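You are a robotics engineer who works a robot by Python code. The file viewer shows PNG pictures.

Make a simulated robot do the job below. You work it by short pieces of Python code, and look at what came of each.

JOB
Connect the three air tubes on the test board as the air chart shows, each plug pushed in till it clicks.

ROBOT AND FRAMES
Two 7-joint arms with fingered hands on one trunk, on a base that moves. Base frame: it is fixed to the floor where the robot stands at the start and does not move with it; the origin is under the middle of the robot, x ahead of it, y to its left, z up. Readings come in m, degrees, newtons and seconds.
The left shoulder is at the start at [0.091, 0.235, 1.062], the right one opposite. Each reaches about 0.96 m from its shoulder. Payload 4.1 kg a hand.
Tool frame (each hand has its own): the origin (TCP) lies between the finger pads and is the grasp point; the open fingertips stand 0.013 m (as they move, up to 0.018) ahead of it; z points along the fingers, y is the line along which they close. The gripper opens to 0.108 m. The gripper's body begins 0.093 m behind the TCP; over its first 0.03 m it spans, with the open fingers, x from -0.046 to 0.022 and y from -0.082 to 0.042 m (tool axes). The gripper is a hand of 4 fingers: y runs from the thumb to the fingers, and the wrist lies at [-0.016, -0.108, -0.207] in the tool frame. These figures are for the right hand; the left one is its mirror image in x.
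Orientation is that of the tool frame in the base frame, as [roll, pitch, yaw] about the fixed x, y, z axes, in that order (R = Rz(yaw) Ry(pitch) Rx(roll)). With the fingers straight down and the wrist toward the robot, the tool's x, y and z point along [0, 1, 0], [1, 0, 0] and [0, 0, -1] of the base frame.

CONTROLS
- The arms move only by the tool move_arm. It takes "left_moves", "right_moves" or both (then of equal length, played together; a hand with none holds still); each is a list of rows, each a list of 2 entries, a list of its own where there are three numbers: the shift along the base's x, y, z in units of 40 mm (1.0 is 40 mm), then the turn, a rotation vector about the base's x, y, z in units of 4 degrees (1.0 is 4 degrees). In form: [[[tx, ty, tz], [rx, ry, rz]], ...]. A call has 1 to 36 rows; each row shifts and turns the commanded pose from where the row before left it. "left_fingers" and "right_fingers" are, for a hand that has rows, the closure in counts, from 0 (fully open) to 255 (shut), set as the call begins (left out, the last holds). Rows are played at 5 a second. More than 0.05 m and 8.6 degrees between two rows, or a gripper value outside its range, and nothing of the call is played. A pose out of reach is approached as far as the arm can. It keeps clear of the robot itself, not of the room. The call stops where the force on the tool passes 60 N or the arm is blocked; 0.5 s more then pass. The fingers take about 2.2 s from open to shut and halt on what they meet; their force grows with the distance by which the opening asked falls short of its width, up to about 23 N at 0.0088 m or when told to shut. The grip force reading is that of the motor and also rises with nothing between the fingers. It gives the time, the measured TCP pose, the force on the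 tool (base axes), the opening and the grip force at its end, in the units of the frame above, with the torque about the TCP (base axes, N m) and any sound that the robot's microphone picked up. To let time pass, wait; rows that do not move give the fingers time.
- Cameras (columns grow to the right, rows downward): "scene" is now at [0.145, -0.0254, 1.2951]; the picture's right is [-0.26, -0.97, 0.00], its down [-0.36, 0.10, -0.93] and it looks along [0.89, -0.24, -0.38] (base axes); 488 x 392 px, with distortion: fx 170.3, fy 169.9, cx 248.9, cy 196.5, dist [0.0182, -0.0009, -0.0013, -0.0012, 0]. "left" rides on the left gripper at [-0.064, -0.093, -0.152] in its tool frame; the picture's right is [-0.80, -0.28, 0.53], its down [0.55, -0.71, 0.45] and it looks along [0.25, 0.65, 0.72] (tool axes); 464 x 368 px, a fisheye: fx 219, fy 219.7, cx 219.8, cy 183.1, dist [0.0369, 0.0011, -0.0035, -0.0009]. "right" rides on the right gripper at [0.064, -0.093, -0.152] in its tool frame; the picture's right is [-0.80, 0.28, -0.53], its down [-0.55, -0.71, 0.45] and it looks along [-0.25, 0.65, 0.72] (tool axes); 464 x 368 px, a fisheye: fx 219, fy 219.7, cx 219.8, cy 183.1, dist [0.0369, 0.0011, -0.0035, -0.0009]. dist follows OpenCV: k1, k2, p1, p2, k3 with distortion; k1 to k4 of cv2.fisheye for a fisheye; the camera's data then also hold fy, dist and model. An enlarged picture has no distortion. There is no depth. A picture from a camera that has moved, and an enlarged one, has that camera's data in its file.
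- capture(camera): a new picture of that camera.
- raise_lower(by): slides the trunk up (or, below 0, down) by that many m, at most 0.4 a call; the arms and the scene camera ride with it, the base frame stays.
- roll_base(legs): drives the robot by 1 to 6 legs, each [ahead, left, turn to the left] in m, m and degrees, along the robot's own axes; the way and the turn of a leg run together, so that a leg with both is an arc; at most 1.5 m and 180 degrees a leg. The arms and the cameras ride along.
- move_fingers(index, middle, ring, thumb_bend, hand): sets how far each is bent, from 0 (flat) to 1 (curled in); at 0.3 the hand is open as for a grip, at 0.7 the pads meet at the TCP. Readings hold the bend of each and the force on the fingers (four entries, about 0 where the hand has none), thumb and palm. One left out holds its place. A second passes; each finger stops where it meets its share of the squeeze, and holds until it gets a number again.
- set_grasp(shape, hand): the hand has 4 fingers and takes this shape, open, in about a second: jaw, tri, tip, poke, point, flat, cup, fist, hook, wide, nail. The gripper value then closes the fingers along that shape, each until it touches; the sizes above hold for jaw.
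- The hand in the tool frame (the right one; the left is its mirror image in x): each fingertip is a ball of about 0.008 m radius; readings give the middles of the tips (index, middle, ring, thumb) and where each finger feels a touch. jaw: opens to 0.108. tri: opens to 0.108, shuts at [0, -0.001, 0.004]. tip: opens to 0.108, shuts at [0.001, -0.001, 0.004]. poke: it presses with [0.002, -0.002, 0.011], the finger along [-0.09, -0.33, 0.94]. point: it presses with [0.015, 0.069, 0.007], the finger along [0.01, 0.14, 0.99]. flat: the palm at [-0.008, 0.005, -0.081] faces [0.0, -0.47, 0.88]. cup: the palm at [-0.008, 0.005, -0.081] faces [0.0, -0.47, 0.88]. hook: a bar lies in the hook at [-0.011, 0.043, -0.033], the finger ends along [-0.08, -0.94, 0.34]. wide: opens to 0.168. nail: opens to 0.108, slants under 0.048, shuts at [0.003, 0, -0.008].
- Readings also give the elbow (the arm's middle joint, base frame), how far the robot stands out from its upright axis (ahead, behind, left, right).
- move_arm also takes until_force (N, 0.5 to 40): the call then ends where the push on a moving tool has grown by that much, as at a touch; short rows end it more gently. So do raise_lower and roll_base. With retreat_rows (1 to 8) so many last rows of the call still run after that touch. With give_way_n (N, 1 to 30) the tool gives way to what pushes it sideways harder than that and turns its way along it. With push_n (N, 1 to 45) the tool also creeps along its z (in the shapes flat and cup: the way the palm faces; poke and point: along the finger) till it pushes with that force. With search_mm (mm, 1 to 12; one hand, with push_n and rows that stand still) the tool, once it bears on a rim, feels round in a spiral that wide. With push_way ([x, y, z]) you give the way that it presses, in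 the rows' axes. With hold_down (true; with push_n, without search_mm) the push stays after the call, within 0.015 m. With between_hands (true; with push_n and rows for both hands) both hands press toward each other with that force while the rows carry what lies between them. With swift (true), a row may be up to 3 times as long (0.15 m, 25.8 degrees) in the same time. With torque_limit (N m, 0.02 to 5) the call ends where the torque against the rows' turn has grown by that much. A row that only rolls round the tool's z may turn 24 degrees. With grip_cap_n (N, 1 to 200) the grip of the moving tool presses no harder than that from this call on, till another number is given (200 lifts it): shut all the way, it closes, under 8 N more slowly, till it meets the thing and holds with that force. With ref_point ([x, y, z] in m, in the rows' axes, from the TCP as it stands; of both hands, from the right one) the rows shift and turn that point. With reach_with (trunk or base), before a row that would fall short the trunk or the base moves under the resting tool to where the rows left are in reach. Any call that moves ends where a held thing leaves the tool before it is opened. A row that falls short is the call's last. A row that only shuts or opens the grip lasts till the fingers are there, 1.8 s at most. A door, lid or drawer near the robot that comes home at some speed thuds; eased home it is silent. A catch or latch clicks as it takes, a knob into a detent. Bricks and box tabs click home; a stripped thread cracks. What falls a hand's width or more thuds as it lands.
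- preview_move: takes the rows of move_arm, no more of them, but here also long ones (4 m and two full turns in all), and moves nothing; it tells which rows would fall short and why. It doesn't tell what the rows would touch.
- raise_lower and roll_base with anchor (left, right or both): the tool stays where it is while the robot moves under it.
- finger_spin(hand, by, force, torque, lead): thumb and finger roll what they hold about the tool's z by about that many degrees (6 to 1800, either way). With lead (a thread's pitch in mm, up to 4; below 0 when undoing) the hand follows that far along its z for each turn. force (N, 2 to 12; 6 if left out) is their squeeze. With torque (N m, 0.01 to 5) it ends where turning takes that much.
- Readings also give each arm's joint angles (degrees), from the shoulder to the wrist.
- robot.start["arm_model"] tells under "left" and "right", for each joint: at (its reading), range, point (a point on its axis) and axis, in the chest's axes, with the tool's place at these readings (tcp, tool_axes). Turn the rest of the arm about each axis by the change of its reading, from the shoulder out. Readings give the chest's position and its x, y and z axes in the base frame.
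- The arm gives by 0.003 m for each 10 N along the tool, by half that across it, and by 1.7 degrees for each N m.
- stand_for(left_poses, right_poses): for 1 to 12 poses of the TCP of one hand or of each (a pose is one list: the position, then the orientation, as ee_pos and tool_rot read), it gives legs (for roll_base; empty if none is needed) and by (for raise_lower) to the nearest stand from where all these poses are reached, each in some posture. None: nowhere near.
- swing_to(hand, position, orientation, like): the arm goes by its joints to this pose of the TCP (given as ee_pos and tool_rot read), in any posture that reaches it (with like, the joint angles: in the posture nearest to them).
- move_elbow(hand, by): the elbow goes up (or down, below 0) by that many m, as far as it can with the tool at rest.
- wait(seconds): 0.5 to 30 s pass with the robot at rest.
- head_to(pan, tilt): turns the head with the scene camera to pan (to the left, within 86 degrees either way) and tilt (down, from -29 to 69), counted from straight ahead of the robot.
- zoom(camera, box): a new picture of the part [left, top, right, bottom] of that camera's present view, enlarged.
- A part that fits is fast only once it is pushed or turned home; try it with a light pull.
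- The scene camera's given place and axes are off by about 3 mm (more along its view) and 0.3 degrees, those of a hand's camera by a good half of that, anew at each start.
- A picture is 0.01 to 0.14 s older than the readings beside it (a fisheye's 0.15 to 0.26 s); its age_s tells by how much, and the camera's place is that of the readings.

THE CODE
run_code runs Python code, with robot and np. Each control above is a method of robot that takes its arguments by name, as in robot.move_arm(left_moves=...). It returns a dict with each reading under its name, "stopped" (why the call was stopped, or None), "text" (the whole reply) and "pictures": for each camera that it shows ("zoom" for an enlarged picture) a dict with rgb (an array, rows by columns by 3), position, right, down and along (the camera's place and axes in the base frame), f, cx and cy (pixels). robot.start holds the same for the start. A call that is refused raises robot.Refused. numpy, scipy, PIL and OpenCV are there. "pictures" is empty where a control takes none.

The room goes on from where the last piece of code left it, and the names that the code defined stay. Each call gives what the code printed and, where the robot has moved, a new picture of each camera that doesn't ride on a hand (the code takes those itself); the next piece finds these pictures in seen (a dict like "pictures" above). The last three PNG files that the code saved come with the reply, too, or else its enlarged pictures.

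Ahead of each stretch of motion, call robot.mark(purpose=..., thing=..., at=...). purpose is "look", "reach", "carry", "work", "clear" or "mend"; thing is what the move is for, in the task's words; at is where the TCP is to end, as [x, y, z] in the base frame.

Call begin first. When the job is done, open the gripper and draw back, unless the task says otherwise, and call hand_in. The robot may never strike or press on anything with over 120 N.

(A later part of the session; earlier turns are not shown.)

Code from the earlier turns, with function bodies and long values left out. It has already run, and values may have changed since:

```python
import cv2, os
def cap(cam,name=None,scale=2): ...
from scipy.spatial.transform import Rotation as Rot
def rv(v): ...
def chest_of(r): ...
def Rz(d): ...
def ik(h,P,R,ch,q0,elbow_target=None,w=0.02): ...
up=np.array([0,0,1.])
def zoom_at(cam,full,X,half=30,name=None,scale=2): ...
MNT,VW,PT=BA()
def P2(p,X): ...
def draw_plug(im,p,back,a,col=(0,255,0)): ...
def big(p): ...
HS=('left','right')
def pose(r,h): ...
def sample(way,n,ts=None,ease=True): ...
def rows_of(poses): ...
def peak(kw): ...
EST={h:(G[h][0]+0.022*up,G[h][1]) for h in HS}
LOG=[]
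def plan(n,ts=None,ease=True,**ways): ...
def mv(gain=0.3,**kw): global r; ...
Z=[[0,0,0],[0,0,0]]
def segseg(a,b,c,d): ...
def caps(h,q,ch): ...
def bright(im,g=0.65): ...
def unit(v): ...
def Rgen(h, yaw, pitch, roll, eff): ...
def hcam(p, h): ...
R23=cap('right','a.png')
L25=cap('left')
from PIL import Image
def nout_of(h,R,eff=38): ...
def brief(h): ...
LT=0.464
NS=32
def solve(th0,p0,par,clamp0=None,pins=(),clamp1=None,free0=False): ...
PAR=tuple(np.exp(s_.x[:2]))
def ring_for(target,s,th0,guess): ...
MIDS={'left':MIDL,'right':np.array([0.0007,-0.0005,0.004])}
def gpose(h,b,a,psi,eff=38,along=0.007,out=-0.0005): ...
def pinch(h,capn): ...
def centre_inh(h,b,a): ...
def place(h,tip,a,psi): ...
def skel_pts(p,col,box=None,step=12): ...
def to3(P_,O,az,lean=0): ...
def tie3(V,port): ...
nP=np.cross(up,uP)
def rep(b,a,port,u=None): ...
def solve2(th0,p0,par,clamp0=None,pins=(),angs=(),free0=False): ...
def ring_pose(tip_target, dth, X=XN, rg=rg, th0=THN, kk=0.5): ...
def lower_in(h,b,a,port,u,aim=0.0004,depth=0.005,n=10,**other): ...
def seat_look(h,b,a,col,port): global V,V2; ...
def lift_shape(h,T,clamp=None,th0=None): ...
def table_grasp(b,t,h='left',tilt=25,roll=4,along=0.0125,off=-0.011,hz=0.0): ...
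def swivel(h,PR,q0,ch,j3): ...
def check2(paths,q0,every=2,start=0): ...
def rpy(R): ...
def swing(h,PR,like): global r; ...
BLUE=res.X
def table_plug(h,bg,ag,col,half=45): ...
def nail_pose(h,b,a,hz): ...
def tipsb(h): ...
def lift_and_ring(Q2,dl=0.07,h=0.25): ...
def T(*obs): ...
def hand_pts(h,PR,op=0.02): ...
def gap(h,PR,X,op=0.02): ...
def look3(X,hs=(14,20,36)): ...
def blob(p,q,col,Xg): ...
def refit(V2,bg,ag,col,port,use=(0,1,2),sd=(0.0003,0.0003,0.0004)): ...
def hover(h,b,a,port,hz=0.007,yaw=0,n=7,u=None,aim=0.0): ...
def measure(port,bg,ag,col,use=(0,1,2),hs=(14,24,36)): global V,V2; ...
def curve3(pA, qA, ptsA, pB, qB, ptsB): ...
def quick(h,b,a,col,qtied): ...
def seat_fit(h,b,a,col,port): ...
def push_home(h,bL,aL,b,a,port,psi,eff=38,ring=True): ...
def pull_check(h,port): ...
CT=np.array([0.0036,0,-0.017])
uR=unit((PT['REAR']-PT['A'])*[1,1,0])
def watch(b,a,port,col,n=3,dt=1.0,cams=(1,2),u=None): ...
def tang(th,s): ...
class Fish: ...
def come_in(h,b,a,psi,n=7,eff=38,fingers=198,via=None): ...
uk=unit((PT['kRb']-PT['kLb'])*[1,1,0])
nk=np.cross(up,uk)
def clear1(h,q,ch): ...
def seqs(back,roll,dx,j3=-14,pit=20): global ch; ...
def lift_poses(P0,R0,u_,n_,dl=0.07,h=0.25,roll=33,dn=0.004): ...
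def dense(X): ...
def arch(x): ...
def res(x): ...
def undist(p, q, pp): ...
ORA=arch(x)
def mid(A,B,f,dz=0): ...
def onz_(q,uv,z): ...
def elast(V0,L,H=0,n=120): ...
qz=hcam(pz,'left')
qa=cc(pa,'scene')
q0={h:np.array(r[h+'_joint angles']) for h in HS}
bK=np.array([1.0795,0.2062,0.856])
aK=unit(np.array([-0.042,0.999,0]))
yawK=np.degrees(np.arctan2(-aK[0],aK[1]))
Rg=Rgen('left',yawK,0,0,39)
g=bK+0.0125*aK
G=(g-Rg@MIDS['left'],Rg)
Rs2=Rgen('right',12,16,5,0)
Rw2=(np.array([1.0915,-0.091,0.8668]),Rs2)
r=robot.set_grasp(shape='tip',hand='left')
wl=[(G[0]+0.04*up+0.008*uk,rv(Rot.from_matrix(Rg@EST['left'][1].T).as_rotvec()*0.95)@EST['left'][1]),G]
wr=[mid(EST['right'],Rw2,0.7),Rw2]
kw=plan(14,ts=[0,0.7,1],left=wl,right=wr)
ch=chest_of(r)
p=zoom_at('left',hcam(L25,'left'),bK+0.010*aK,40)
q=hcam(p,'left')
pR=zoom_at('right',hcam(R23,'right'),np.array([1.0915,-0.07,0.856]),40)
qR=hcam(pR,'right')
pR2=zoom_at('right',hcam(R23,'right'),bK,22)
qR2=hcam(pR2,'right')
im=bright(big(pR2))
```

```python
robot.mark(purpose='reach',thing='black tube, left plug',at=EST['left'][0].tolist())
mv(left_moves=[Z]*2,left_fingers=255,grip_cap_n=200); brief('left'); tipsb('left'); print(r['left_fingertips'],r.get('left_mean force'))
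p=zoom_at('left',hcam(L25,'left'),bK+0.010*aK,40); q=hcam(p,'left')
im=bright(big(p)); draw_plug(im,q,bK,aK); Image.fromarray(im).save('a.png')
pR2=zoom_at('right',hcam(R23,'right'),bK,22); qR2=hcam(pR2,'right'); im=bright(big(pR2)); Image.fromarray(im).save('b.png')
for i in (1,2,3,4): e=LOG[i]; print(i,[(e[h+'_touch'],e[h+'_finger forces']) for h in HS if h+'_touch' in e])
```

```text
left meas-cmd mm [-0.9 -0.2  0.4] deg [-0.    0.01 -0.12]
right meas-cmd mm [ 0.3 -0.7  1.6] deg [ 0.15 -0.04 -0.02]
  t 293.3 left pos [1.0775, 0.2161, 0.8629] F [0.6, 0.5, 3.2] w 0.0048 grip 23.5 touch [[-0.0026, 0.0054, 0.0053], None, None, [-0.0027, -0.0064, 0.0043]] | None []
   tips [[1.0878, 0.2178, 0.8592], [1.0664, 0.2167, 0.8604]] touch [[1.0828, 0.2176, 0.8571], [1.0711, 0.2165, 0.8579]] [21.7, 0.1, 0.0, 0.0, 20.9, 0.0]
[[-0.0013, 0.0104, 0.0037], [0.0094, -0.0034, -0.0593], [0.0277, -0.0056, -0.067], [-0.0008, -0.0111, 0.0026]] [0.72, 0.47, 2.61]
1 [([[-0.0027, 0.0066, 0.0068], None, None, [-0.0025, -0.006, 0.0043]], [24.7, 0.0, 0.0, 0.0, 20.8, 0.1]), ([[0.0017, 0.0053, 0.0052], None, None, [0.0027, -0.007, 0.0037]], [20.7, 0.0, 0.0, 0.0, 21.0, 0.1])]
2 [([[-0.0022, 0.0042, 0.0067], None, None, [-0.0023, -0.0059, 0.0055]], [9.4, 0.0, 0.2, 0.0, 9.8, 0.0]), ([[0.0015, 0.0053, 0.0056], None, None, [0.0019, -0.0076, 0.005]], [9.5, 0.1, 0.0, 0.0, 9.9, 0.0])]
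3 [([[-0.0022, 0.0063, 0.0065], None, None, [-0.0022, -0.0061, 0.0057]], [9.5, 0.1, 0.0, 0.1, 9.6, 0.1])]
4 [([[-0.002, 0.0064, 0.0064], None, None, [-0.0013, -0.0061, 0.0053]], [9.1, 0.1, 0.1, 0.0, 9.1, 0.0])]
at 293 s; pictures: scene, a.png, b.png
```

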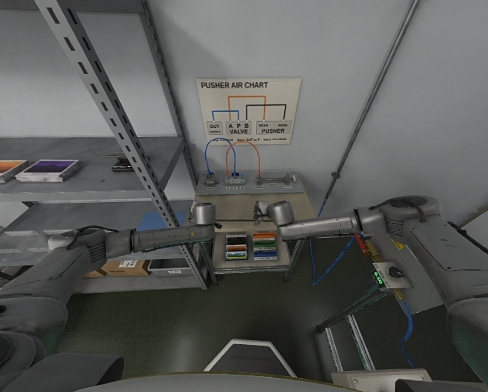

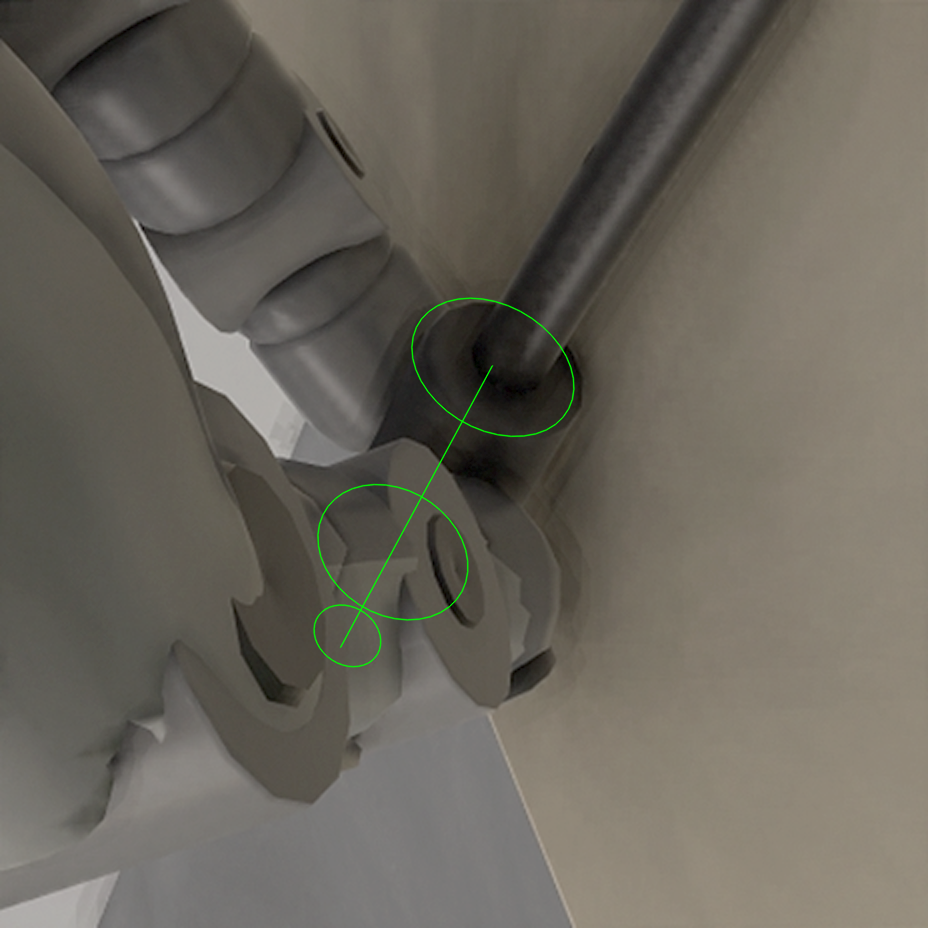

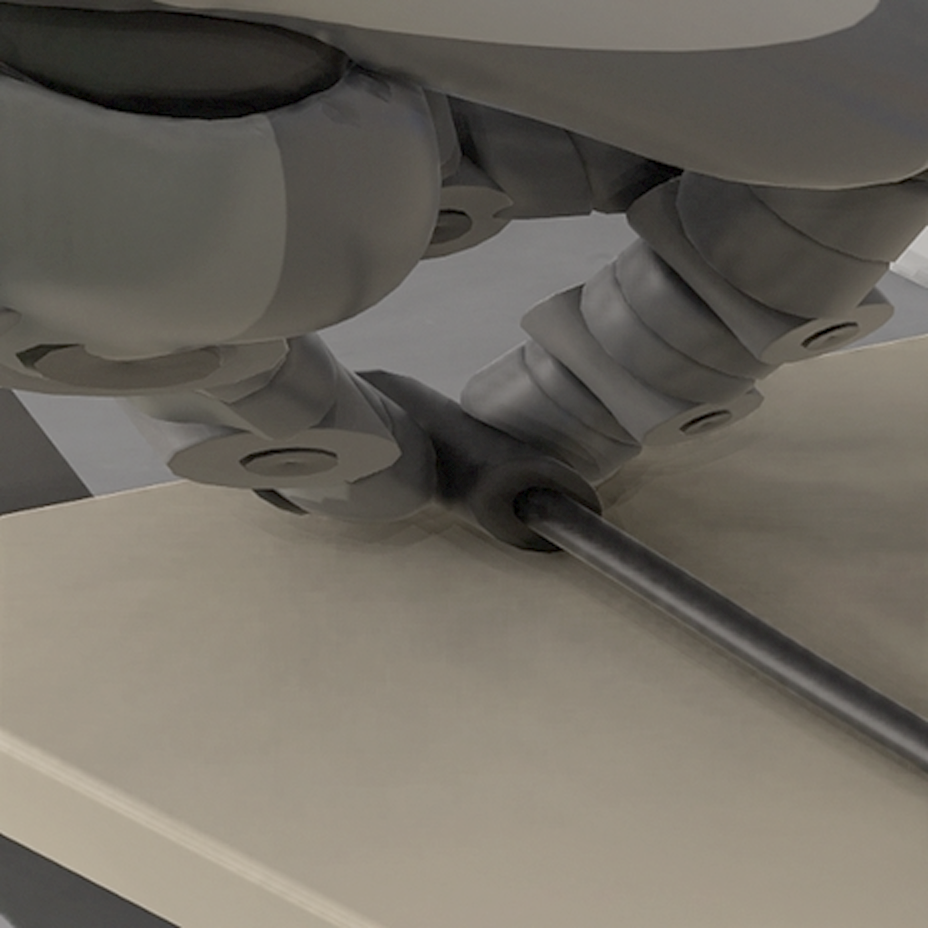

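```python
P0,R0=EST['left']; Q0,S0=EST['right']; ul=unit((Q0-P0)*[1,1,0]); print(ul)
hs_=np.cumsum([0,4,5,10,20,31,35,32,21])/1000.; ds_=np.cumsum([0,2,11,15,14,12,11,9,5])/1000.
lp=[(P0+h_*up+d_*ul,rv(ul*np.radians(8*h_/0.158))@R0) for h_,d_ in zip(hs_,ds_)]
kw1={'left_moves':rows_of(lp)}; n0=len(LOG)
Q1=(Q0-0.002*up,S0); Q2=(Q0+0.115*up+0.012*ul,rv(nk*np.radians(0))@S0); L2=(P0+0.022*up+0.085*ul,R0)
pathL=sample([lp[-1],L2],6); pathR=sample([Q1,Q2],6); kw2={'left_moves':rows_of(pathL),'right_moves':rows_of(pathR)}; print(peak(kw1),peak(kw2))
ch=chest_of(r); q0={h:np.array(r[h+'_joint angles']) for h in HS}
q1=check2({'left':lp},q0,2); q2=check2({'left':pathL,'right':pathR},q1,1)
robot.mark(purpose='mend',thing='black tube, lift its left plug',at=lp[-1][0].tolist())
mv(gain=0,**kw1,grip_cap_n=11); held=r['stopped'] is None and r['left_gripper_width']>0.002
if held:
    robot.mark(purpose='reach',thing='black tube by its middle',at=Q1[0].tolist())
    mv(gain=0,right_moves=rows_of([(Q0,S0),Q1])+[Z]*2,right_fingers=255)
    if r['right_gripper_width']<0.0008 and max(r['right_finger forces'])<1.5 and r['left_gripper_width']>0.002:
        robot.mark(purpose='carry',thing='black tube by its middle',at=Q2[0].tolist())
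        mv(gain=0,**kw2)
for e in LOG[n0:]: print(e['t'],e['left_ee_pos'],e['left_gripper_width'],e.get('left_touch'),e['right_ee_pos'],e['right_gripper_width'],e['right_finger forces'],e['stopped'],[l for l in e['text'].split('\n') if 'heard' in l])
S4=cap('scene','s.png',2); pr=cap('right','r.png',2); pl=cap('left','l.png',2)
```

```text
[ 0.0441 -0.999   0.    ]
{'left_moves': (np.float64(36.7), np.float64(1.8))} {'left_moves': (np.float64(31.2), np.float64(1.8)), 'right_moves': (np.float64(27.0), np.float64(0.0))}
2 arms 0.097 wrist-cam | L 0.058 fing-post | R 0.034 upper-pole [ 43.  43. -74.  98.   6. -92.  60.] [ 64.  37. -98.  96.  12. -42. 111.]
4 arms 0.071 wrist-cam | L 0.083 fing-post | R 0.034 upper-pole [ 45.  41. -73. 101.   6. -98.  60.] [ 64.  37. -98.  96.  12. -42. 111.]
6 arms 0.047 cam-cam | L 0.104 fing-post | R 0.034 upper-pole [  49.   41.  -71.  107.    7. -105.   59.] [ 64.  37. -98.  96.  12. -42. 111.]
8 arms 0.051 cam-cam | L 0.116 fore-post | R 0.034 upper-pole [  52.   41.  -68.  112.    8. -111.   58.] [ 64.  37. -98.  96.  12. -42. 111.]
1 arms 0.041 cam-cam | L 0.117 fore-post | R 0.039 upper-pole [  51.   40.  -69.  110.    8. -110.   59.] [ 65.  37. -98.  96.  13. -42. 110.]
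2 arms 0.032 cam-cam | L 0.119 fing-post | R 0.046 upper-pole [  50.   39.  -70.  108.    7. -108.   59.] [ 67.  38. -98.  99.  15. -44. 110.]
3 arms 0.037 wrist-cam | L 0.120 fing-post | R 0.058 upper-pole [  49.   38.  -71.  105.    7. -105.   60.] [ 69.  40. -98. 102.  18. -45. 109.]
4 arms 0.036 wrist-cam | L 0.121 fing-post | R 0.072 upper-pole [  48.   37.  -73.  101.    7. -103.   60.] [ 72.  42. -98. 105.  20. -46. 109.]
5 arms 0.047 wrist-cam | L 0.106 cam-edge | R 0.084 upper-pole [  47.   36.  -74.   98.    8. -100.   60.] [ 74.  44. -98. 107.  23. -46. 108.]
6 arms 0.057 wrist-cam | L 0.095 cam-edge | R 0.091 upper-pole [ 47.  35. -74.  96.   8. -99.  60.] [ 75.  44. -98. 108.  24. -47. 108.]
left meas-cmd mm [ 0.4 -1.6 -0.2] deg [ 0.18  0.16 -0.32]
right meas-cmd mm [ 0.3 -0.7  1. ] deg [ 0.11 -0.03 -0.01]
left meas-cmd mm [ 0.5 -1.4 -0.3] deg [ 0.38  0.19 -0.12]
right meas-cmd mm [-0.6 -0.1  0.3] deg [ 0.11 -0.03 -0.01]
left meas-cmd mm [2.1 1.  9.9] deg [ 0.33 -0.6   0.31]
right meas-cmd mm [ 0.  -1.3 -8.3] deg [ 0.24 -0.19 -0.07]
295.4 [1.082, 0.1357, 1.0204] 0.0066 [[-0.002, 0.0061, 0.0058], None, None, [-0.0024, -0.0061, 0.0054]] [1.092, -0.0922, 0.8689] 0.0242 [0.0, 0.1, 0.0, 0.0, 0.1, 0.0] None []
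297.4 [1.0821, 0.1359, 1.0203] 0.005 [[-0.0022, 0.0056, 0.0062], None, None, [-0.0022, -0.0062, 0.0052]] [1.0911, -0.0916, 0.8662] 0.0 [0.0, 0.0, 0.1, 0.1, 0.0, 0.1] None []
299.3 [1.084, 0.1323, 0.8945] 0.0 None [1.0923, -0.1048, 0.9746] 0.0 [0.0, 0.0, 0.0, 0.0, 0.0, 0.0] stopped in row 6 (left hand): the held thing left the tool; the commanded pose is now the measured one []
at 300 s; pictures: scene, s.png, r.png, l.png
```

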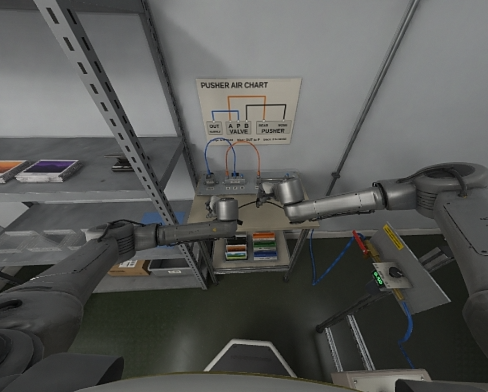

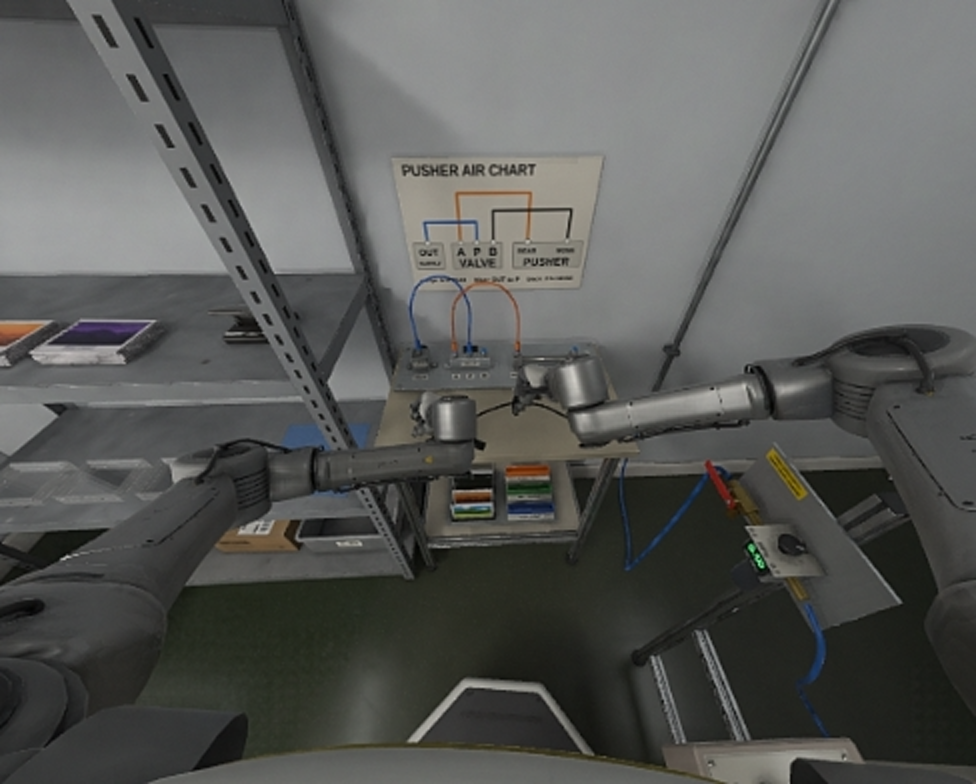

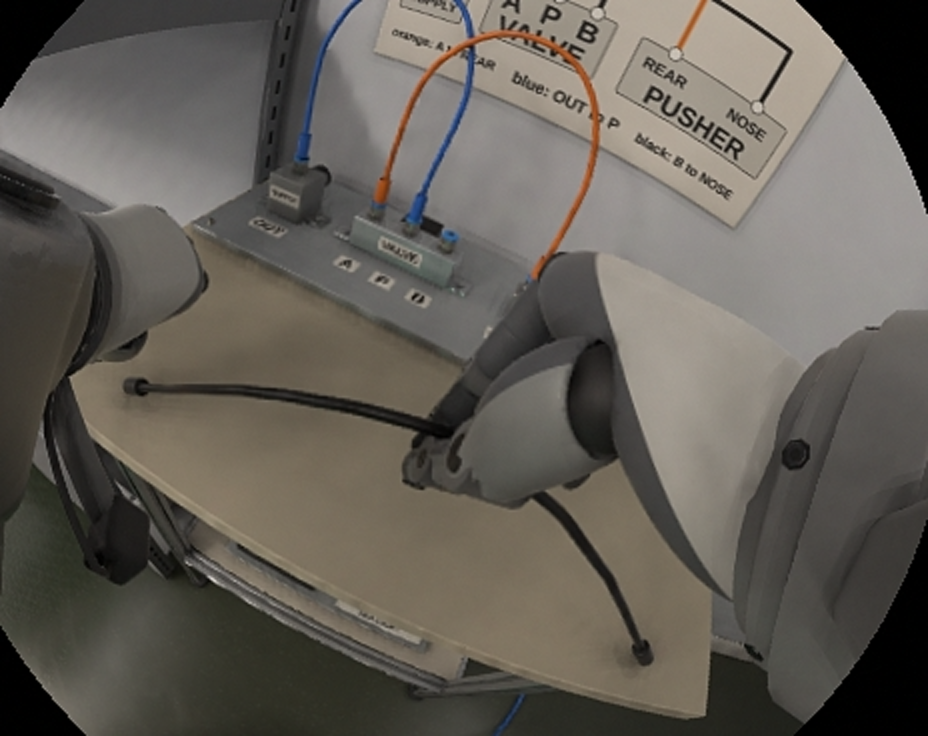

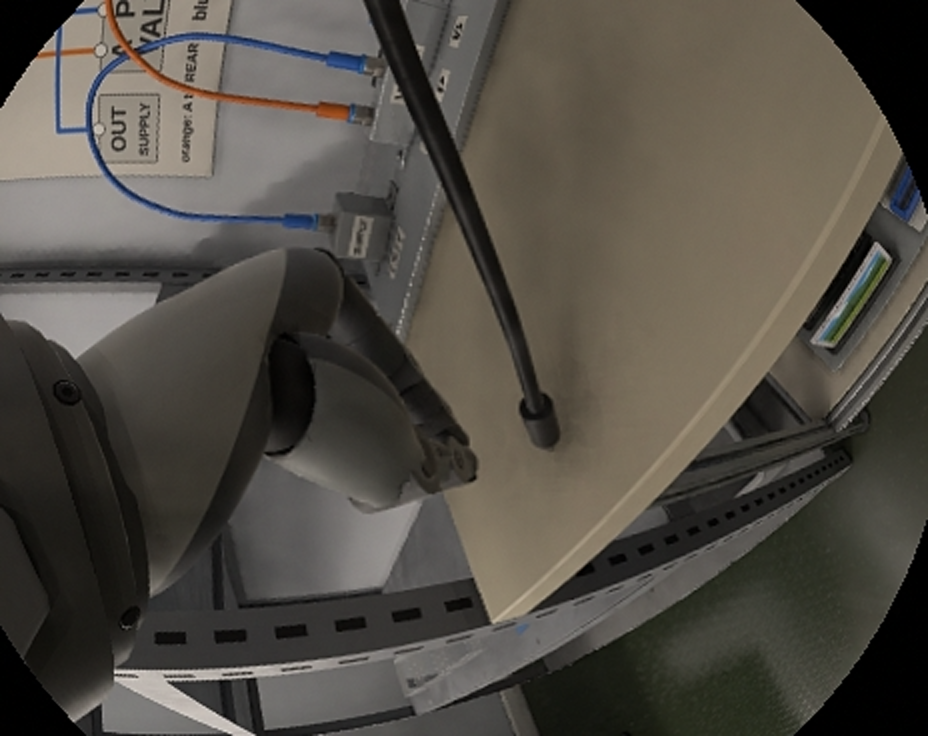

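```python
for h in HS: EST[h]=pose(r,h)
Xl=np.array([1.085,0.11,0.865]); Xr=np.array([1.10,-0.26,0.865])
pa=zoom_at('right',hcam(R23,'right'),Xl,24); pb=zoom_at('left',hcam(L25,'left'),Xl,36); pc=zoom_at('right',hcam(R23,'right'),Xr,28)
qa,qb,qc=hcam(pa,'right'),hcam(pb,'left'),hcam(pc,'right')
Image.fromarray(np.hstack([cv2.resize(bright(big(p_)),(464,464)) for p_ in (pa,pb,pc)])).resize((1392*1,464)).save('a.png')
print(pa['rgb'].shape,pb['rgb'].shape,pc['rgb'].shape)
```

```text
(464, 464, 3) (464, 464, 3) (464, 464, 3)
at 300 s; pictures: a.png
```

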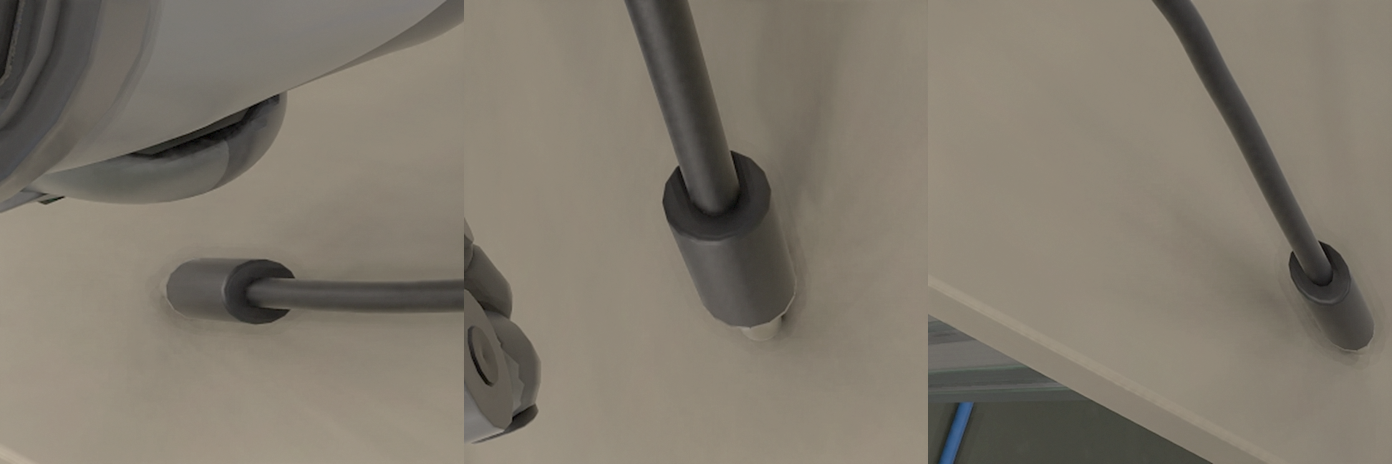

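```python
bl,e=T((qa,2*262,2*291),(qb,2*(717-464),2*195)); print('left back',bl,e)
Cr=EST['right'][0]+EST['right'][1]@CT; print('ring centre',Cr,'chord',np.linalg.norm(Cr-bl))
tl=onz_(qb,(2*(762-464),2*331),0.852); print('left tip',tl,np.linalg.norm(tl-bl))
for z_ in (0.868,0.874,0.88): br=onz_(qc,(2*(1320-928),2*272),z_); print('right back',br,np.linalg.norm(br-Cr))
ud=unit((Cr-tl)*[1,1,0]); 
for s_r in (0.24,0.25,0.26,0.27):
    th0=np.interp(np.linspace(0,1,NS+2),[0,s_r/LT,1],[0.6,0,-0.8])
    best=None
    D=np.linalg.norm((Cr-tl)[:2]); 
    th,Pp=solve(th0,np.array([0,0.]),PAR,pins=[(s_r,np.array([D,Cr[2]-0.852])),(LT+0.04,np.array([D+np.linalg.norm((br-Cr)[:2])+0.029,0.]))])
    print(s_r,'left back',Pp[1].round(3),'seen',np.round([(bl-tl)@ud,bl[2]-0.852],3),'right back z',round(Pp[-2][1]+0.852,3),solve.F.round(2).tolist())
```

```text
left back [1.0703 0.0837 0.881 ] [0.5 0.5]
ring centre [ 1.091  -0.1064  0.9919] chord 0.221020326389997
left tip [1.0731 0.1211 0.852 ] 0.047419767149993255
right back [ 1.1082 -0.3056  0.868 ] 0.23523443970794383
right back [ 1.1053 -0.3011  0.874 ] 0.22801035230495495
right back [ 1.1025 -0.2965  0.88  ] 0.22084562549703995
0.24 left back [0.027 0.03 ] seen [0.037 0.029] right back z 0.877 [[-0.0, 0.04], [-0.32, 0.44]]
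0.25 left back [0.023 0.033] seen [0.037 0.029] right back z 0.872 [[-8.12, 5.01], [7.77, -4.6]]
0.26 left back [0.019 0.035] seen [0.037 0.029] right back z 0.873 [[30.55, -23.58], [-35.06, 21.5]]
0.27 left back [0.021 0.034] seen [0.037 0.029] right back z 0.872 [[8.52, -12.06], [-14.12, 8.71]]
at 300 s; pictures: none, as the robot has not moved
```

```python
span=np.linalg.norm((PT['NOSE']-PT['B'])[:2]); dzN=PT['NOSE'][2]-PT['B'][2]
for s_r in (0.22,0.228,0.24,0.255,0.27):
    th0=np.interp(np.linspace(0,1,NS+2),[0,s_r/LT,1],[1.3,0,-1.1])
    th,Pp=solve(th0,np.array([-0.12,-0.22]),PAR,pins=[(s_r,np.array([0,0.]))],free0=True)
    txt='s %.3f hang: left tip %s tilt %.1f tangent %.1f'%(s_r,Pp[0].round(3),90-np.degrees(th[0]),np.degrees(tang(th,s_r)))
    X,th2,P2_,ang,Fn,Ft,err=ring_for(np.array([span,dzN+0.002]),s_r,th,np.array([0.12+(s_r-0.228)*0.8,0.19]))
    print(txt,'| NOSE: ring',X.round(3),'tangent %.0f Fn %.2f Ft %.2f err %.1f tilt %.1f'%(ang,Fn,Ft,err,90+np.degrees(th2[-1])))
```

```text
s 0.220 hang: left tip [-0.136 -0.202] tilt 16.5 tangent -2.4 | NOSE: ring [0.115 0.206] tangent 16 Fn 2.31 Ft 2.06 err 0.0 tilt 15.3
s 0.228 hang: left tip [-0.133 -0.212] tilt 14.7 tangent -0.6 | NOSE: ring [0.122 0.207] tangent 17 Fn 1.55 Ft 1.26 err 0.0 tilt 15.4
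s 0.240 hang: left tip [-0.128 -0.229] tilt 12.3 tangent 1.6 | NOSE: ring [0.132 0.206] tangent 3 Fn 1.16 Ft 0.39 err 0.0 tilt 15.7
s 0.255 hang: left tip [-0.122 -0.248] tilt 9.8 tangent 4.4 | NOSE: ring [0.145 0.203] tangent -9 Fn 0.81 Ft -0.05 err 0.0 tilt 16.2
s 0.270 hang: left tip [-0.116 -0.268] tilt 7.8 tangent 7.5 | NOSE: ring [0.156 0.197] tangent -19 Fn 0.58 Ft -0.25 err 0.0 tilt 16.6
at 300 s; pictures: none, as the robot has not moved
```

```python
SR_=0.228
th0=np.interp(np.linspace(0,1,NS+2),[0,SR_/LT,1],[1.3,0,-1.1]); thH,PH=solve(th0,np.array([-0.12,-0.22]),PAR,pins=[(SR_,np.array([0,0.]))],free0=True)
yawT=-13; ut=Rz(yawT)@np.array([0,-1.,0]); SB=Rgen('right',yawT-2,0,8,0)
def hang_at(tip):
    X=to3(PH-PH[0],tip,yawT); C_=tip-PH[0][0]*ut-PH[0][1]*up; return X,(C_-SB@CT,SB)
XB,QB=hang_at(PT['B']-0.003*up); aB=unit(XB[0]-XB[1]); bB=XB[1]; print('ring',QB[0],aB)
print('black-orange gap',min(np.linalg.norm(dense(XB)[:,None]-dense(ORA)[None],axis=2).min(1))-0.006,'ring-orange',gap('right',QB,ORA,0.008))
ch0=chest_of(r)
for psi in (60,70,80,90):
    G=gpose('left',bB,aB,psi,along=0.009,out=0.0003); Gv=gpose('left',PT['B']+0.025*up,-up,psi,along=0.0095)
    s=f"psi {psi} blue {gap('left',G,BLUE,0.02)} {gap('left',Gv,BLUE,0.012)} open {gap('left',Gv,BLUE,0.02)} ora {gap('left',G,ORA,0.02)} blk {gap('left',G,XB[6:],0.02)}"
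    print(s)
    for fw in (0.17,):
        ch=(ch0[0]+[fw,0,0],ch0[1])
        qr=swivel('right',QB,np.array([90,26,-92,87,46,-77,110.]),ch,-92)
        for j3 in (-15,-35,-55):
            ql=swivel('left',G,np.array([33,13,-35,70,-20,-60,133.]),ch,j3); e=ik('left',G[0],G[1],ch,ql)[1:3]
            C={'left':caps('left',ql,ch),'right':caps('right',qr,ch)}; arms=min((segseg(a[1],a[2],b[1],b[2]+1e-6)-a[3]-b[3],a[0],b[0]) for a in C['left'] for b in C['right'])
            print('   fw',fw,ql.round(),np.round(e,3),'%.3f %s-%s'%clear1('left',ql,ch),'arms %.3f %s-%s'%arms)
print(qr.round())
```

```text
ring [ 1.3464 -0.1388  1.1072] [ 0.0571  0.2475 -0.9672]
black-orange gap 0.020356624837667196 ring-orange (0.063, 0)
psi 60 blue (0.003, 2) (-0.001, 2) open (-0.008, 2) ora (0.034, 4) blk (0.048, 7)
   fw 0.17 [ 24. -11. -15.  72. -62. -56. 118.] [0. 0.] 0.075 fore-edge arms 0.064 cam-fing
   fw 0.17 [ 29.   3. -35.  74. -46. -70. 128.] [0. 0.] 0.076 fore-edge arms 0.064 cam-fing
   fw 0.17 [ 37.  15. -55.  77. -31. -80. 141.] [0. 0.] 0.042 upper-post arms 0.064 cam-fing
psi 70 blue (0.008, 2) (0.004, 2) open (-0.002, 2) ora (0.044, 4) blk (0.048, 7)
   fw 0.17 [ 27. -13. -15.  64. -71. -64. 131.] [0. 0.] 0.071 fore-edge arms 0.050 cam-fing
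   fw 0.17 [ 32.  -1. -35.  67. -52. -77. 138.] [0. 0.] 0.073 fore-edge arms 0.050 cam-fing
   fw 0.17 [ 39.   9. -55.  70. -34. -87. 148.] [0. 0.] 0.069 upper-post arms 0.050 cam-fing
psi 80 blue (0.015, 2) (0.01, 2) open (0.005, 2) ora (0.049, 3) blk (0.048, 7)
   fw 0.17 [ 32. -15. -15.  55. -75. -73. 143.] [0. 0.] 0.072 fore-edge arms 0.038 cam-fing
   fw 0.17 [ 36.  -5. -35.  57. -55. -85. 147.] [0. 0.] 0.075 fore-edge arms 0.038 cam-fing
   fw 0.17 [ 42.   4. -55.  61. -35. -94. 155.] [0. 0.] 0.073 wrist-edge arms 0.038 cam-fing
psi 90 blue (0.02, 0) (0.015, 2) open (0.011, 2) ora (0.04, 5) blk (0.046, 11)
   fw 0.17 [ 39. -16. -15.  43. -74. -83. 155.] [0. 0.] 0.081 fore-edge arms 0.027 cam-fing
   fw 0.17 [ 42.  -8. -35.  45. -54. -92. 158.] [0. 0.] 0.083 wrist-edge arms 0.027 cam-fing
   fw 0.17 [  46.   -1.  -55.   49.  -33. -100.  164.] [0. 0.] 0.080 wrist-edge arms 0.027 cam-fing
[ 91.  37. -92. 100.  48. -80. 107.]
at 300 s; pictures: none, as the robot has not moved
```

```python
PSB=80; GB=gpose('left',bB,aB,PSB,along=0.009,out=0.0003); ninB=nout_of('left',GB[1]); print(ninB,GB[0],rpy(GB[1]))
fw=0.17; sh=np.array([fw,0,0]); ch=chest_of(r); q0={h:np.array(r[h+'_joint angles']) for h in HS}
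Lw=(GB[0]-0.085*ninB+0.025*up-sh,GB[1]); Rc=(QB[0]-0.025*nP+0.03*up-sh,SB)
L0=EST['left']
wl=[mid(L0,Lw,0.3,0.045),mid(L0,Lw,0.65,0.02),Lw]; wl[0][0][:2]=L0[0][:2]+[-0.008,-0.012]; wl[1][0][:2]=L0[0][:2]*0.45+Lw[0][:2]*0.55+[-0.01,0]
wr=[mid(EST['right'],Rc,0.5,0.02),mid(EST['right'],Rc,0.9,0.005),Rc]
n=22; ts=[0,0.33,0.66,1]; kwC=plan(n,ts=ts,left=wl,right=wr); print(peak(kwC))
paths={'left':sample([L0]+wl,n,ts),'right':sample([EST['right']]+wr,n,ts)}
q1=check2(paths,q0,2)
print(robot.preview_move(**kwC)['text'])
for d in (0.06,0.12,0.17):
    ch=(chest_of(r)[0]+[d,0,0],chest_of(r)[1]); print(d,clear1('left',q1['left'],ch),clear1('right',q1['right'],ch))
q2=check2({'left':sample([(Lw[0]+sh,Lw[1]),GB],3),'right':sample([(Rc[0]+sh,SB),QB],3)},q1,3)
aN=unit(-np.cos(np.radians(15))*up+np.sin(np.radians(15))*uR)
for psi in (25,45):
    GN=gpose('left',PT['NOSE']-0.037*aN,aN,psi); SN=Rgen('right',5.7,-10,8,0); QN=(PT['B']+0.125*uR+0.207*up-SN@CT,SN)
    print('NOSE psi',psi); check2({'left':sample([GB,(GB[0]-0.07*ninB,GB[1]),(GN[0]-0.06*nP,GN[1]),GN],12),'right':sample([QB,QN],12)},q2,4)
ch=chest_of(r)
```

```text
[ 0.9967 -0.0697  0.041 ] [ 1.3692 -0.0133  0.9431] [156.00791441099847, 51.94706212775251, 157.29572874693503]
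{'left_moves': (np.float64(16.0), np.float64(7.8)), 'right_moves': (np.float64(16.1), np.float64(3.0))}
2 arms 0.051 wrist-cam | L 0.114 cam-edge | R 0.098 upper-pole [  46.   36.  -72.   99.    6. -101.   62.] [ 76.  44. -98. 109.  25. -49. 109.]
4 arms 0.052 wrist-cam | L 0.122 fing-post | R 0.119 upper-pole [  45.   37.  -69.  102.    4. -103.   66.] [ 80.  45. -98. 111.  28. -53. 109.]
6 arms 0.056 wrist-cam | L 0.125 fing-post | R 0.145 upper-pole [  44.   37.  -66.  106.    1. -106.   72.] [ 84.  45. -97. 112.  34. -58. 110.]
8 arms 0.070 wrist-cam | L 0.130 fing-post | R 0.169 upper-pole [  41.   36.  -64.  108.   -4. -107.   80.] [ 88.  44. -97. 112.  39. -64. 110.]
10 arms 0.092 wrist-cam | L 0.142 hand-post | R 0.191 upper-pole [  38.   33.  -62.  107.  -11. -107.   91.] [ 91.  43. -97. 111.  44. -69. 111.]
12 arms 0.115 cam-fing | L 0.168 hand-post | R 0.209 upper-pole [  37.   28.  -61.  103.  -19. -107.  104.] [ 94.  42. -96. 109.  48. -74. 111.]
14 arms 0.110 cam-fing | L 0.160 wrist-edge | R 0.218 upper-pole [  35.   23.  -61.   99.  -26. -107.  117.] [ 96.  41. -96. 107.  50. -77. 111.]
16 arms 0.105 cam-fing | L 0.148 wrist-edge | R 0.222 upper-pole [  34.   18.  -60.   93.  -31. -107.  128.] [ 97.  40. -96. 107.  51. -78. 111.]
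18 arms 0.100 cam-fing | L 0.137 wrist-edge | R 0.224 upper-pole [  34.   14.  -59.   88.  -35. -107.  138.] [ 97.  40. -96. 106.  52. -79. 111.]
20 arms 0.097 cam-fing | L 0.131 wrist-edge | R 0.225 upper-pole [  36.   12.  -61.   85.  -34. -108.  148.] [ 97.  40. -96. 106.  52. -79. 111.]
22 arms 0.094 cam-fing | L 0.129 wrist-edge | R 0.225 upper-pole [  38.   12.  -64.   83.  -31. -110.  155.] [ 97.  40. -96. 106.  52. -79. 111.]
every row is in reach
left fingertips at the last pose, as now bent (base frame): [[1.12, -0.005, 0.966], [1.063, -0.015, 0.986], [1.046, -0.016, 0.976], [1.116, -0.014, 0.962]]
right fingertips at the last pose, as now bent (base frame): [[1.156, -0.139, 1.134], [1.137, -0.146, 1.2], [1.13, -0.162, 1.207], [1.145, -0.137, 1.132]]
0.06 (np.float64(0.0857306733963895), 'wrist', 'edge') (np.float64(0.22403626922314565), 'upper', 'pole')
0.12 (np.float64(0.05741739583916526), 'wrist', 'edge') (np.float64(0.2237634828008487), 'upper', 'pole')
0.17 (np.float64(0.05345284312143152), 'wrist', 'edge') (np.float64(0.2247399052664331), 'upper', 'pole')
3 arms 0.038 cam-fing | L 0.056 upper-post | R 0.221 upper-pole [  52.   12.  -76.   66.  -11. -102.  168.] [ 95.  37. -98. 100.  50. -76. 110.]
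NOSE psi 25
4 arms 0.109 cam-fing | L 0.030 upper-post | R 0.222 upper-pole [  47.   16.  -77.   80.  -16. -112.  168.] [ 95.  37. -99.  98.  49. -72. 103.]
8 arms 0.103 hand-fing | L 0.057 upper-post | R 0.224 upper-pole [ 52.  12. -77.  68. -19. -42. 170.] [  96.   36. -101.   93.   49.  -65.   92.]
12 arms 0.082 hand-fing | L 0.081 upper-post | R 0.225 upper-pole [ 55.   9. -74.  55. -18. -33. 170.] [  96.   36. -101.   91.   50.  -61.   85.]
NOSE psi 45
4 arms 0.109 cam-fing | L 0.030 upper-post | R 0.222 upper-pole [  47.   16.  -77.   80.  -16. -112.  168.] [ 95.  37. -99.  98.  49. -72. 103.]
8 arms 0.117 hand-fing | L 0.064 wrist-edge | R 0.224 upper-pole [ 51.   3. -72.  66. -15. -64. 170.] [  96.   36. -101.   93.   49.  -65.   92.]
12 arms 0.096 hand-fing | L 0.087 wrist-edge | R 0.225 upper-pole [ 54.   0. -70.  54. -13. -55. 170.] [  96.   36. -101.   91.   50.  -61.   85.]
at 300 s; pictures: scene
```

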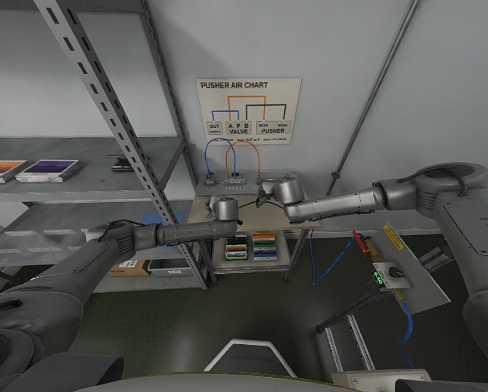

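```python
def post_for(PR,ch,j2min=9):
    q=swivel('left',PR,np.array([33,13,-35,70,-20,-60,133.]),ch,-20)
    while q[1]<j2min and q[2]>-100: q=swivel('left',PR,q,ch,q[2]-4)
    return q,ik('left',PR[0],PR[1],ch,q)[1]
GN=gpose('left',PT['NOSE']-0.037*aN,aN,35); GBv=gpose('left',PT['B']+0.025*up,-up,80,along=0.0095); GNv=gpose('left',PT['NOSE']+0.025*up,-up,35,along=0.0095)
c0=chest_of(r)
for fw,dy,dz,yw in ((0.17,0,0,0),(0.12,0,0,0),(0.17,0,0.06,0),(0.17,0,-0.06,0),(0.17,-0.04,0,0),(0.17,0,0,-8),(0.14,-0.03,0,-8)):
    ch=(c0[0]+[fw,dy,dz],Rz(yw)@c0[1]); s=f'{fw,dy,dz,yw}'
    for nm,G_ in (('B',GB),('Bv',GBv),('N',GN),('Nv',GNv)):
        q_,e=post_for(G_,ch); s+=f"\n    {nm} {q_.round()} {e:.3f} %.3f %s-%s"%clear1('left',q_,ch)
    print(s)
ch=c0
```

```text
Traceback (most recent call last):
  File "code9", line 21, in ik
    r=least_squares(f,np.clip(q0,rg[:,0]+2.1,rg[:,1]-2.1),bounds=(rg[:,0]+2,rg[:,1]-2))
  File "code9", line 16, in f
    p,Rr,pts,_=fk(h,q,ch)
               ~~^^^^^^^^
  File "code8", line 17, in fk
    c,C=ch; p,R,pts,axs=fk_chest(h,q)
                        ~~~~~~~~^^^^^
  File "code8", line 14, in fk_chest
    return R@np.array(m['tcp'])+t, R@Tax, np.array(pts), np.array(axs)
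                                          ~~~~~~~~^^^^^
<run_path>.BrokenOff: this piece has run for an hour
at 300 s; pictures: none, as the robot has not moved
```

```python
import time
def post_for(PR,ch,j2min=9):
    q=ik('left',PR[0],PR[1],ch,np.array([36,0,-45,65,-40,-80,145.]))[0]
    for k in range(14):
        if q[1]>=j2min or q[6]>169: break
        q1=q.copy(); q1[2]-=8; q=ik('left',PR[0],PR[1],ch,q1)[0]
    return q,ik('left',PR[0],PR[1],ch,q)[1]
t0=time.time()
for fw,dy,dz,yw in ((0.17,0,0,0),(0.12,0,0,0),(0.17,0,0.06,0),(0.17,-0.04,0,0),(0.17,0,0,-8)):
    if time.time()-t0>40: break
    ch=(c0[0]+[fw,dy,dz],Rz(yw)@c0[1]); s=f'{fw,dy,dz,yw}'
    for nm,G_ in (('B',GB),('Bv',GBv),('N',GN),('Nv',GNv)):
        q_,e=post_for(G_,ch); s+=f"\n    {nm} {q_.round()} {e:.3f} %.3f %s-%s"%clear1('left',q_,ch)
    print(s)
ch=c0; print(time.time()-t0)
```

```text
(0.17, 0, 0, 0)
    B [  48.   10.  -68.   64.  -20. -100.  163.] 0.000 0.069 upper-post
    Bv [ 43.  10. -56.  70. -19. -93. 161.] 0.000 0.063 upper-post
    N [ 55.   5. -73.  56. -14. -45. 170.] 0.000 0.089 wrist-edge
    Nv [ 68.   4. -95.  55.   6. -54. 170.] 0.000 0.101 wrist-edge
(0.12, 0, 0, 0)
    B [ 57.   8. -78.  52.  -6. -93. 170.] 0.000 0.069 wrist-edge
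    Bv [ 51.  10. -61.  58. -10. -87. 166.] 0.000 0.083 upper-post
    N [ 59.  -1. -70.  37. -15. -33. 170.] 0.000 0.089 wrist-edge
    Nv [  71.   -3. -102.   35.   15.  -41.  170.] 0.000 0.102 wrist-edge
(0.17, 0, 0.06, 0)
    B [ 46.   6. -71.  52. -20. -93. 170.] 0.000 0.069 wrist-edge
    Bv [ 43.   9. -63.  61. -16. -88. 170.] 0.000 0.068 upper-post
    N [ 47.  -3. -60.  40. -32. -33. 170.] 0.000 0.089 wrist-edge
    Nv [ 61.  -3. -91.  39.  -3. -46. 170.] 0.000 0.102 wrist-edge
(0.17, -0.04, 0, 0)
    B [ 40.   9. -54.  66. -34. -93. 154.] 0.000 0.074 wrist-edge
    Bv [ 37.  10. -46.  72. -27. -89. 154.] 0.000 0.100 upper-post
    N [ 50.   9. -66.  62. -16. -45. 163.] 0.000 0.088 wrist-edge
    Nv [ 62.  10. -86.  61.  -0. -56. 164.] 0.000 0.098 wrist-edge
(0.17, 0, 0, -8)
    B [ 35.   9. -45.  69. -41. -96. 151.] 0.000 0.075 wrist-edge
    Bv [ 32.  10. -37.  76. -34. -92. 151.] 0.000 0.091 fore-edge
    N [ 42.   9. -53.  65. -22. -48. 155.] 0.000 0.087 wrist-edge
    Nv [ 51.  10. -66.  63. -11. -60. 151.] 0.000 0.095 wrist-edge
13.971365451812744
at 300 s; pictures: none, as the robot has not moved
```

```python
bx,by,bh=r['robot x, y, heading']; B0=np.array([bx,by,0]); TURN=-8.3; LEG=0.17
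def base_at(f):
    t=np.radians(TURN*f); d=np.array([np.sin(t),1-np.cos(t),0])*LEG/np.radians(TURN); return B0+Rz(bh)@d,Rz(TURN*f)
def ride(PR,f): B1,Y=base_at(f); return B1+Y@(PR[0]-B0),Y@PR[1]
def unride(PR): B1,Y=base_at(1); return B0+Y.T@(PR[0]-B1),Y.T@PR[1]
Lw1=(GB[0]-0.085*ninB+0.025*up,GB[1]); Rc1=(QB[0]-0.025*nP+0.03*up,SB)
Lw,Rc=unride(Lw1),unride(Rc1); print(base_at(1)[0],Lw[0],Rc[0],rpy(Rc[1]))
ch=chest_of(r); q0={h:np.array(r[h+'_joint angles']) for h in HS}; L0=EST['left']
wl=[mid(L0,Lw,0.3,0.045),mid(L0,Lw,0.65,0.03),Lw]; wl[0][0][:2]=L0[0][:2]+[-0.012,0.005]; wl[1][0][:2]=L0[0][:2]*0.45+Lw[0][:2]*0.55+[-0.018,0.01]
wr=[mid(EST['right'],Rc,0.45,0.02),mid(EST['right'],Rc,0.85,0.012),Rc]; wr[0][0][1]=EST['right'][0][1]+0.005; wr[1][0][1]=EST['right'][0][1]*0.45+Rc[0][1]*0.55
n=22; ts=[0,0.33,0.66,1]; kwC=plan(n,ts=ts,left=wl,right=wr); print(peak(kwC))
paths={'left':sample([L0]+wl,n,ts),'right':sample([EST['right']]+wr,n,ts)}
q1=check2(paths,q0,3)
print(robot.preview_move(**kwC)['text'].split('\n')[0])
Xh=to3(PH,np.zeros(3),-5)
print('left hand to hanging tube',[gap('left',a_,Xh+b_[0]+b_[1]@CT,0.02)[0] for a_,b_ in list(zip(paths['left'],paths['right']))[8::2]])
for f in (0.33,0.66,1):
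    ch=ride(c0,f); print(f,clear1('left',q1['left'],ch),clear1('right',q1['right'],ch))
q2=check2({'left':sample([Lw1,GB],3),'right':sample([Rc1,QB],3)},q1,3)
SN=Rgen('right',5.7,-10,8,0); QN=(PT['B']+0.125*uR+0.207*up-SN@CT,SN)
check2({'left':sample([GB,(GB[0]-0.07*ninB,GB[1]),(GN[0]-0.06*nP,GN[1]),GN],12),'right':sample([QB,QN],12)},q2,4)
ch=chest_of(r)
```

```text
[ 0.6116 -0.1136  0.    ] [1.0926 0.1    0.9646] [ 1.1486 -0.0271  1.1372] [172.0, 0.0, 83.3]
{'left_moves': (np.float64(10.6), np.float64(8.1)), 'right_moves': (np.float64(16.2), np.float64(2.2))}
3 arms 0.051 wrist-cam | L 0.119 fing-post | R 0.106 upper-pole [  45.   36.  -71.  100.    5. -102.   64.] [ 78.  44. -98. 109.  26. -50. 109.]
6 arms 0.054 wrist-cam | L 0.115 fing-post | R 0.141 upper-pole [  43.   37.  -67.  106.   -0. -106.   73.] [ 83.  44. -98. 111.  32. -56. 109.]
9 arms 0.073 wrist-cam | L 0.114 fing-post | R 0.180 upper-pole [  39.   37.  -63.  108.   -9. -108.   86.] [ 89.  42. -97. 110.  40. -63. 108.]
12 arms 0.105 cam-fing | L 0.121 fing-post | R 0.221 upper-pole [  34.   33.  -60.  107.  -20. -110.  104.] [ 95.  37. -96. 106.  47. -70. 108.]
15 arms 0.105 cam-fing | L 0.131 fing-post | R 0.225 cam-post [  31.   27.  -57.  103.  -30. -111.  123.] [ 98.  32. -96. 101.  51. -74. 108.]
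18 arms 0.100 cam-fing | L 0.137 wrist-edge | R 0.205 cam-post [  29.   22.  -55.   96.  -35. -111.  138.] [ 99.  29. -96.  98.  53. -76. 107.]
21 arms 0.095 cam-fing | L 0.122 wrist-edge | R 0.195 cam-post [  29.   18.  -54.   91.  -38. -110.  148.] [100.  27. -95.  97.  54. -76. 107.]
22 arms 0.094 cam-fing | L 0.119 wrist-edge | R 0.193 cam-post [  29.   18.  -53.   91.  -39. -110.  149.] [100.  27. -95.  96.  54. -76. 107.]
every row is in reach
left hand to hanging tube [0.101, 0.104, 0.094, 0.082, 0.071, 0.062, 0.057, 0.054]
0.33 (np.float64(0.08060735913833571), 'wrist', 'edge') (np.float64(0.23590861499474), 'cam', 'post')
0.66 (np.float64(0.056313475997620335), 'wrist', 'edge') (np.float64(0.23033954333907355), 'upper', 'pole')
1 (np.float64(0.05332119083889526), 'wrist', 'edge') (np.float64(0.21730697447945937), 'upper', 'pole')
3 arms 0.038 cam-fing | L 0.073 wrist-edge | R 0.214 upper-pole [ 37.  15. -52.  72. -33. -99. 155.] [ 97.  24. -97.  90.  52. -73. 106.]
4 arms 0.109 cam-fing | L 0.034 wrist-edge | R 0.215 upper-pole [  30.   17.  -53.   84.  -38. -106.  153.] [ 98.  24. -98.  87.  52. -69.  99.]
8 arms 0.110 hand-fing | L 0.060 wrist-edge | R 0.216 upper-pole [ 38.  13. -58.  77. -22. -56. 157.] [  98.   23. -100.   83.   53.  -62.   87.]
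12 arms 0.089 hand-fing | L 0.087 wrist-edge | R 0.218 upper-pole [ 43.  12. -57.  68. -20. -49. 158.] [  98.   22. -101.   80.   54.  -58.   80.]
at 300 s; pictures: scene
```

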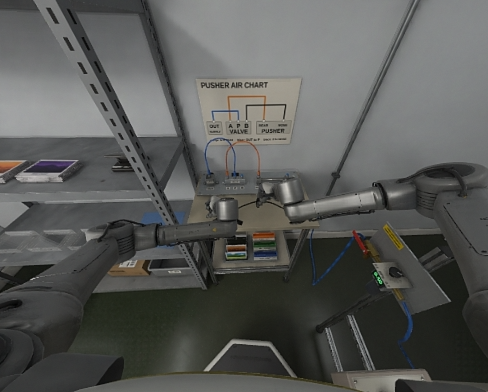

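```python
robot.mark(purpose='carry',thing='black tube to port B',at=Rc[0].tolist())
mv(**kwC,left_fingers=195)
for h in HS: brief(h); print(r[h+'_joint angles'])
ch=chest_of(r); c0=ch; q1={h:np.array(r[h+'_joint angles']) for h in HS}
cl=[min(clear1(h,q1[h],ride(c0,f))[0] for h in HS) for f in (0,0.25,0.5,0.75,1)]; print(np.round(cl,3))
S4=cap('scene','s.png',2); pr=cap('right','r.png',2); pl=cap('left','l.png',2)
```

```text
left meas-cmd mm [-0.9 -0.  -1.6] deg [-0.07 -0.04  0.03]
right meas-cmd mm [ 0.5  2.5 -0.2] deg [ 0.16 -0.32 -0.  ]
  t 304.7 left pos [1.0917, 0.1, 0.963] F [0.5, 0.4, 0.2] w 0.0236 grip 0.0 touch None | None []
[22.0, 8.8, -40.5, 88.8, -52.8, -100.7, 140.2]
  t 304.7 right pos [1.1491, -0.0246, 1.137] F [0.4, -0.2, 0.1] w 0.0 grip 8.6 touch None | None []
[100.1, 27.3, -95.4, 97.2, 53.6, -76.7, 108.1]
[0.115 0.086 0.064 0.053 0.055]
at 306 s; pictures: scene, s.png, r.png, l.png
```

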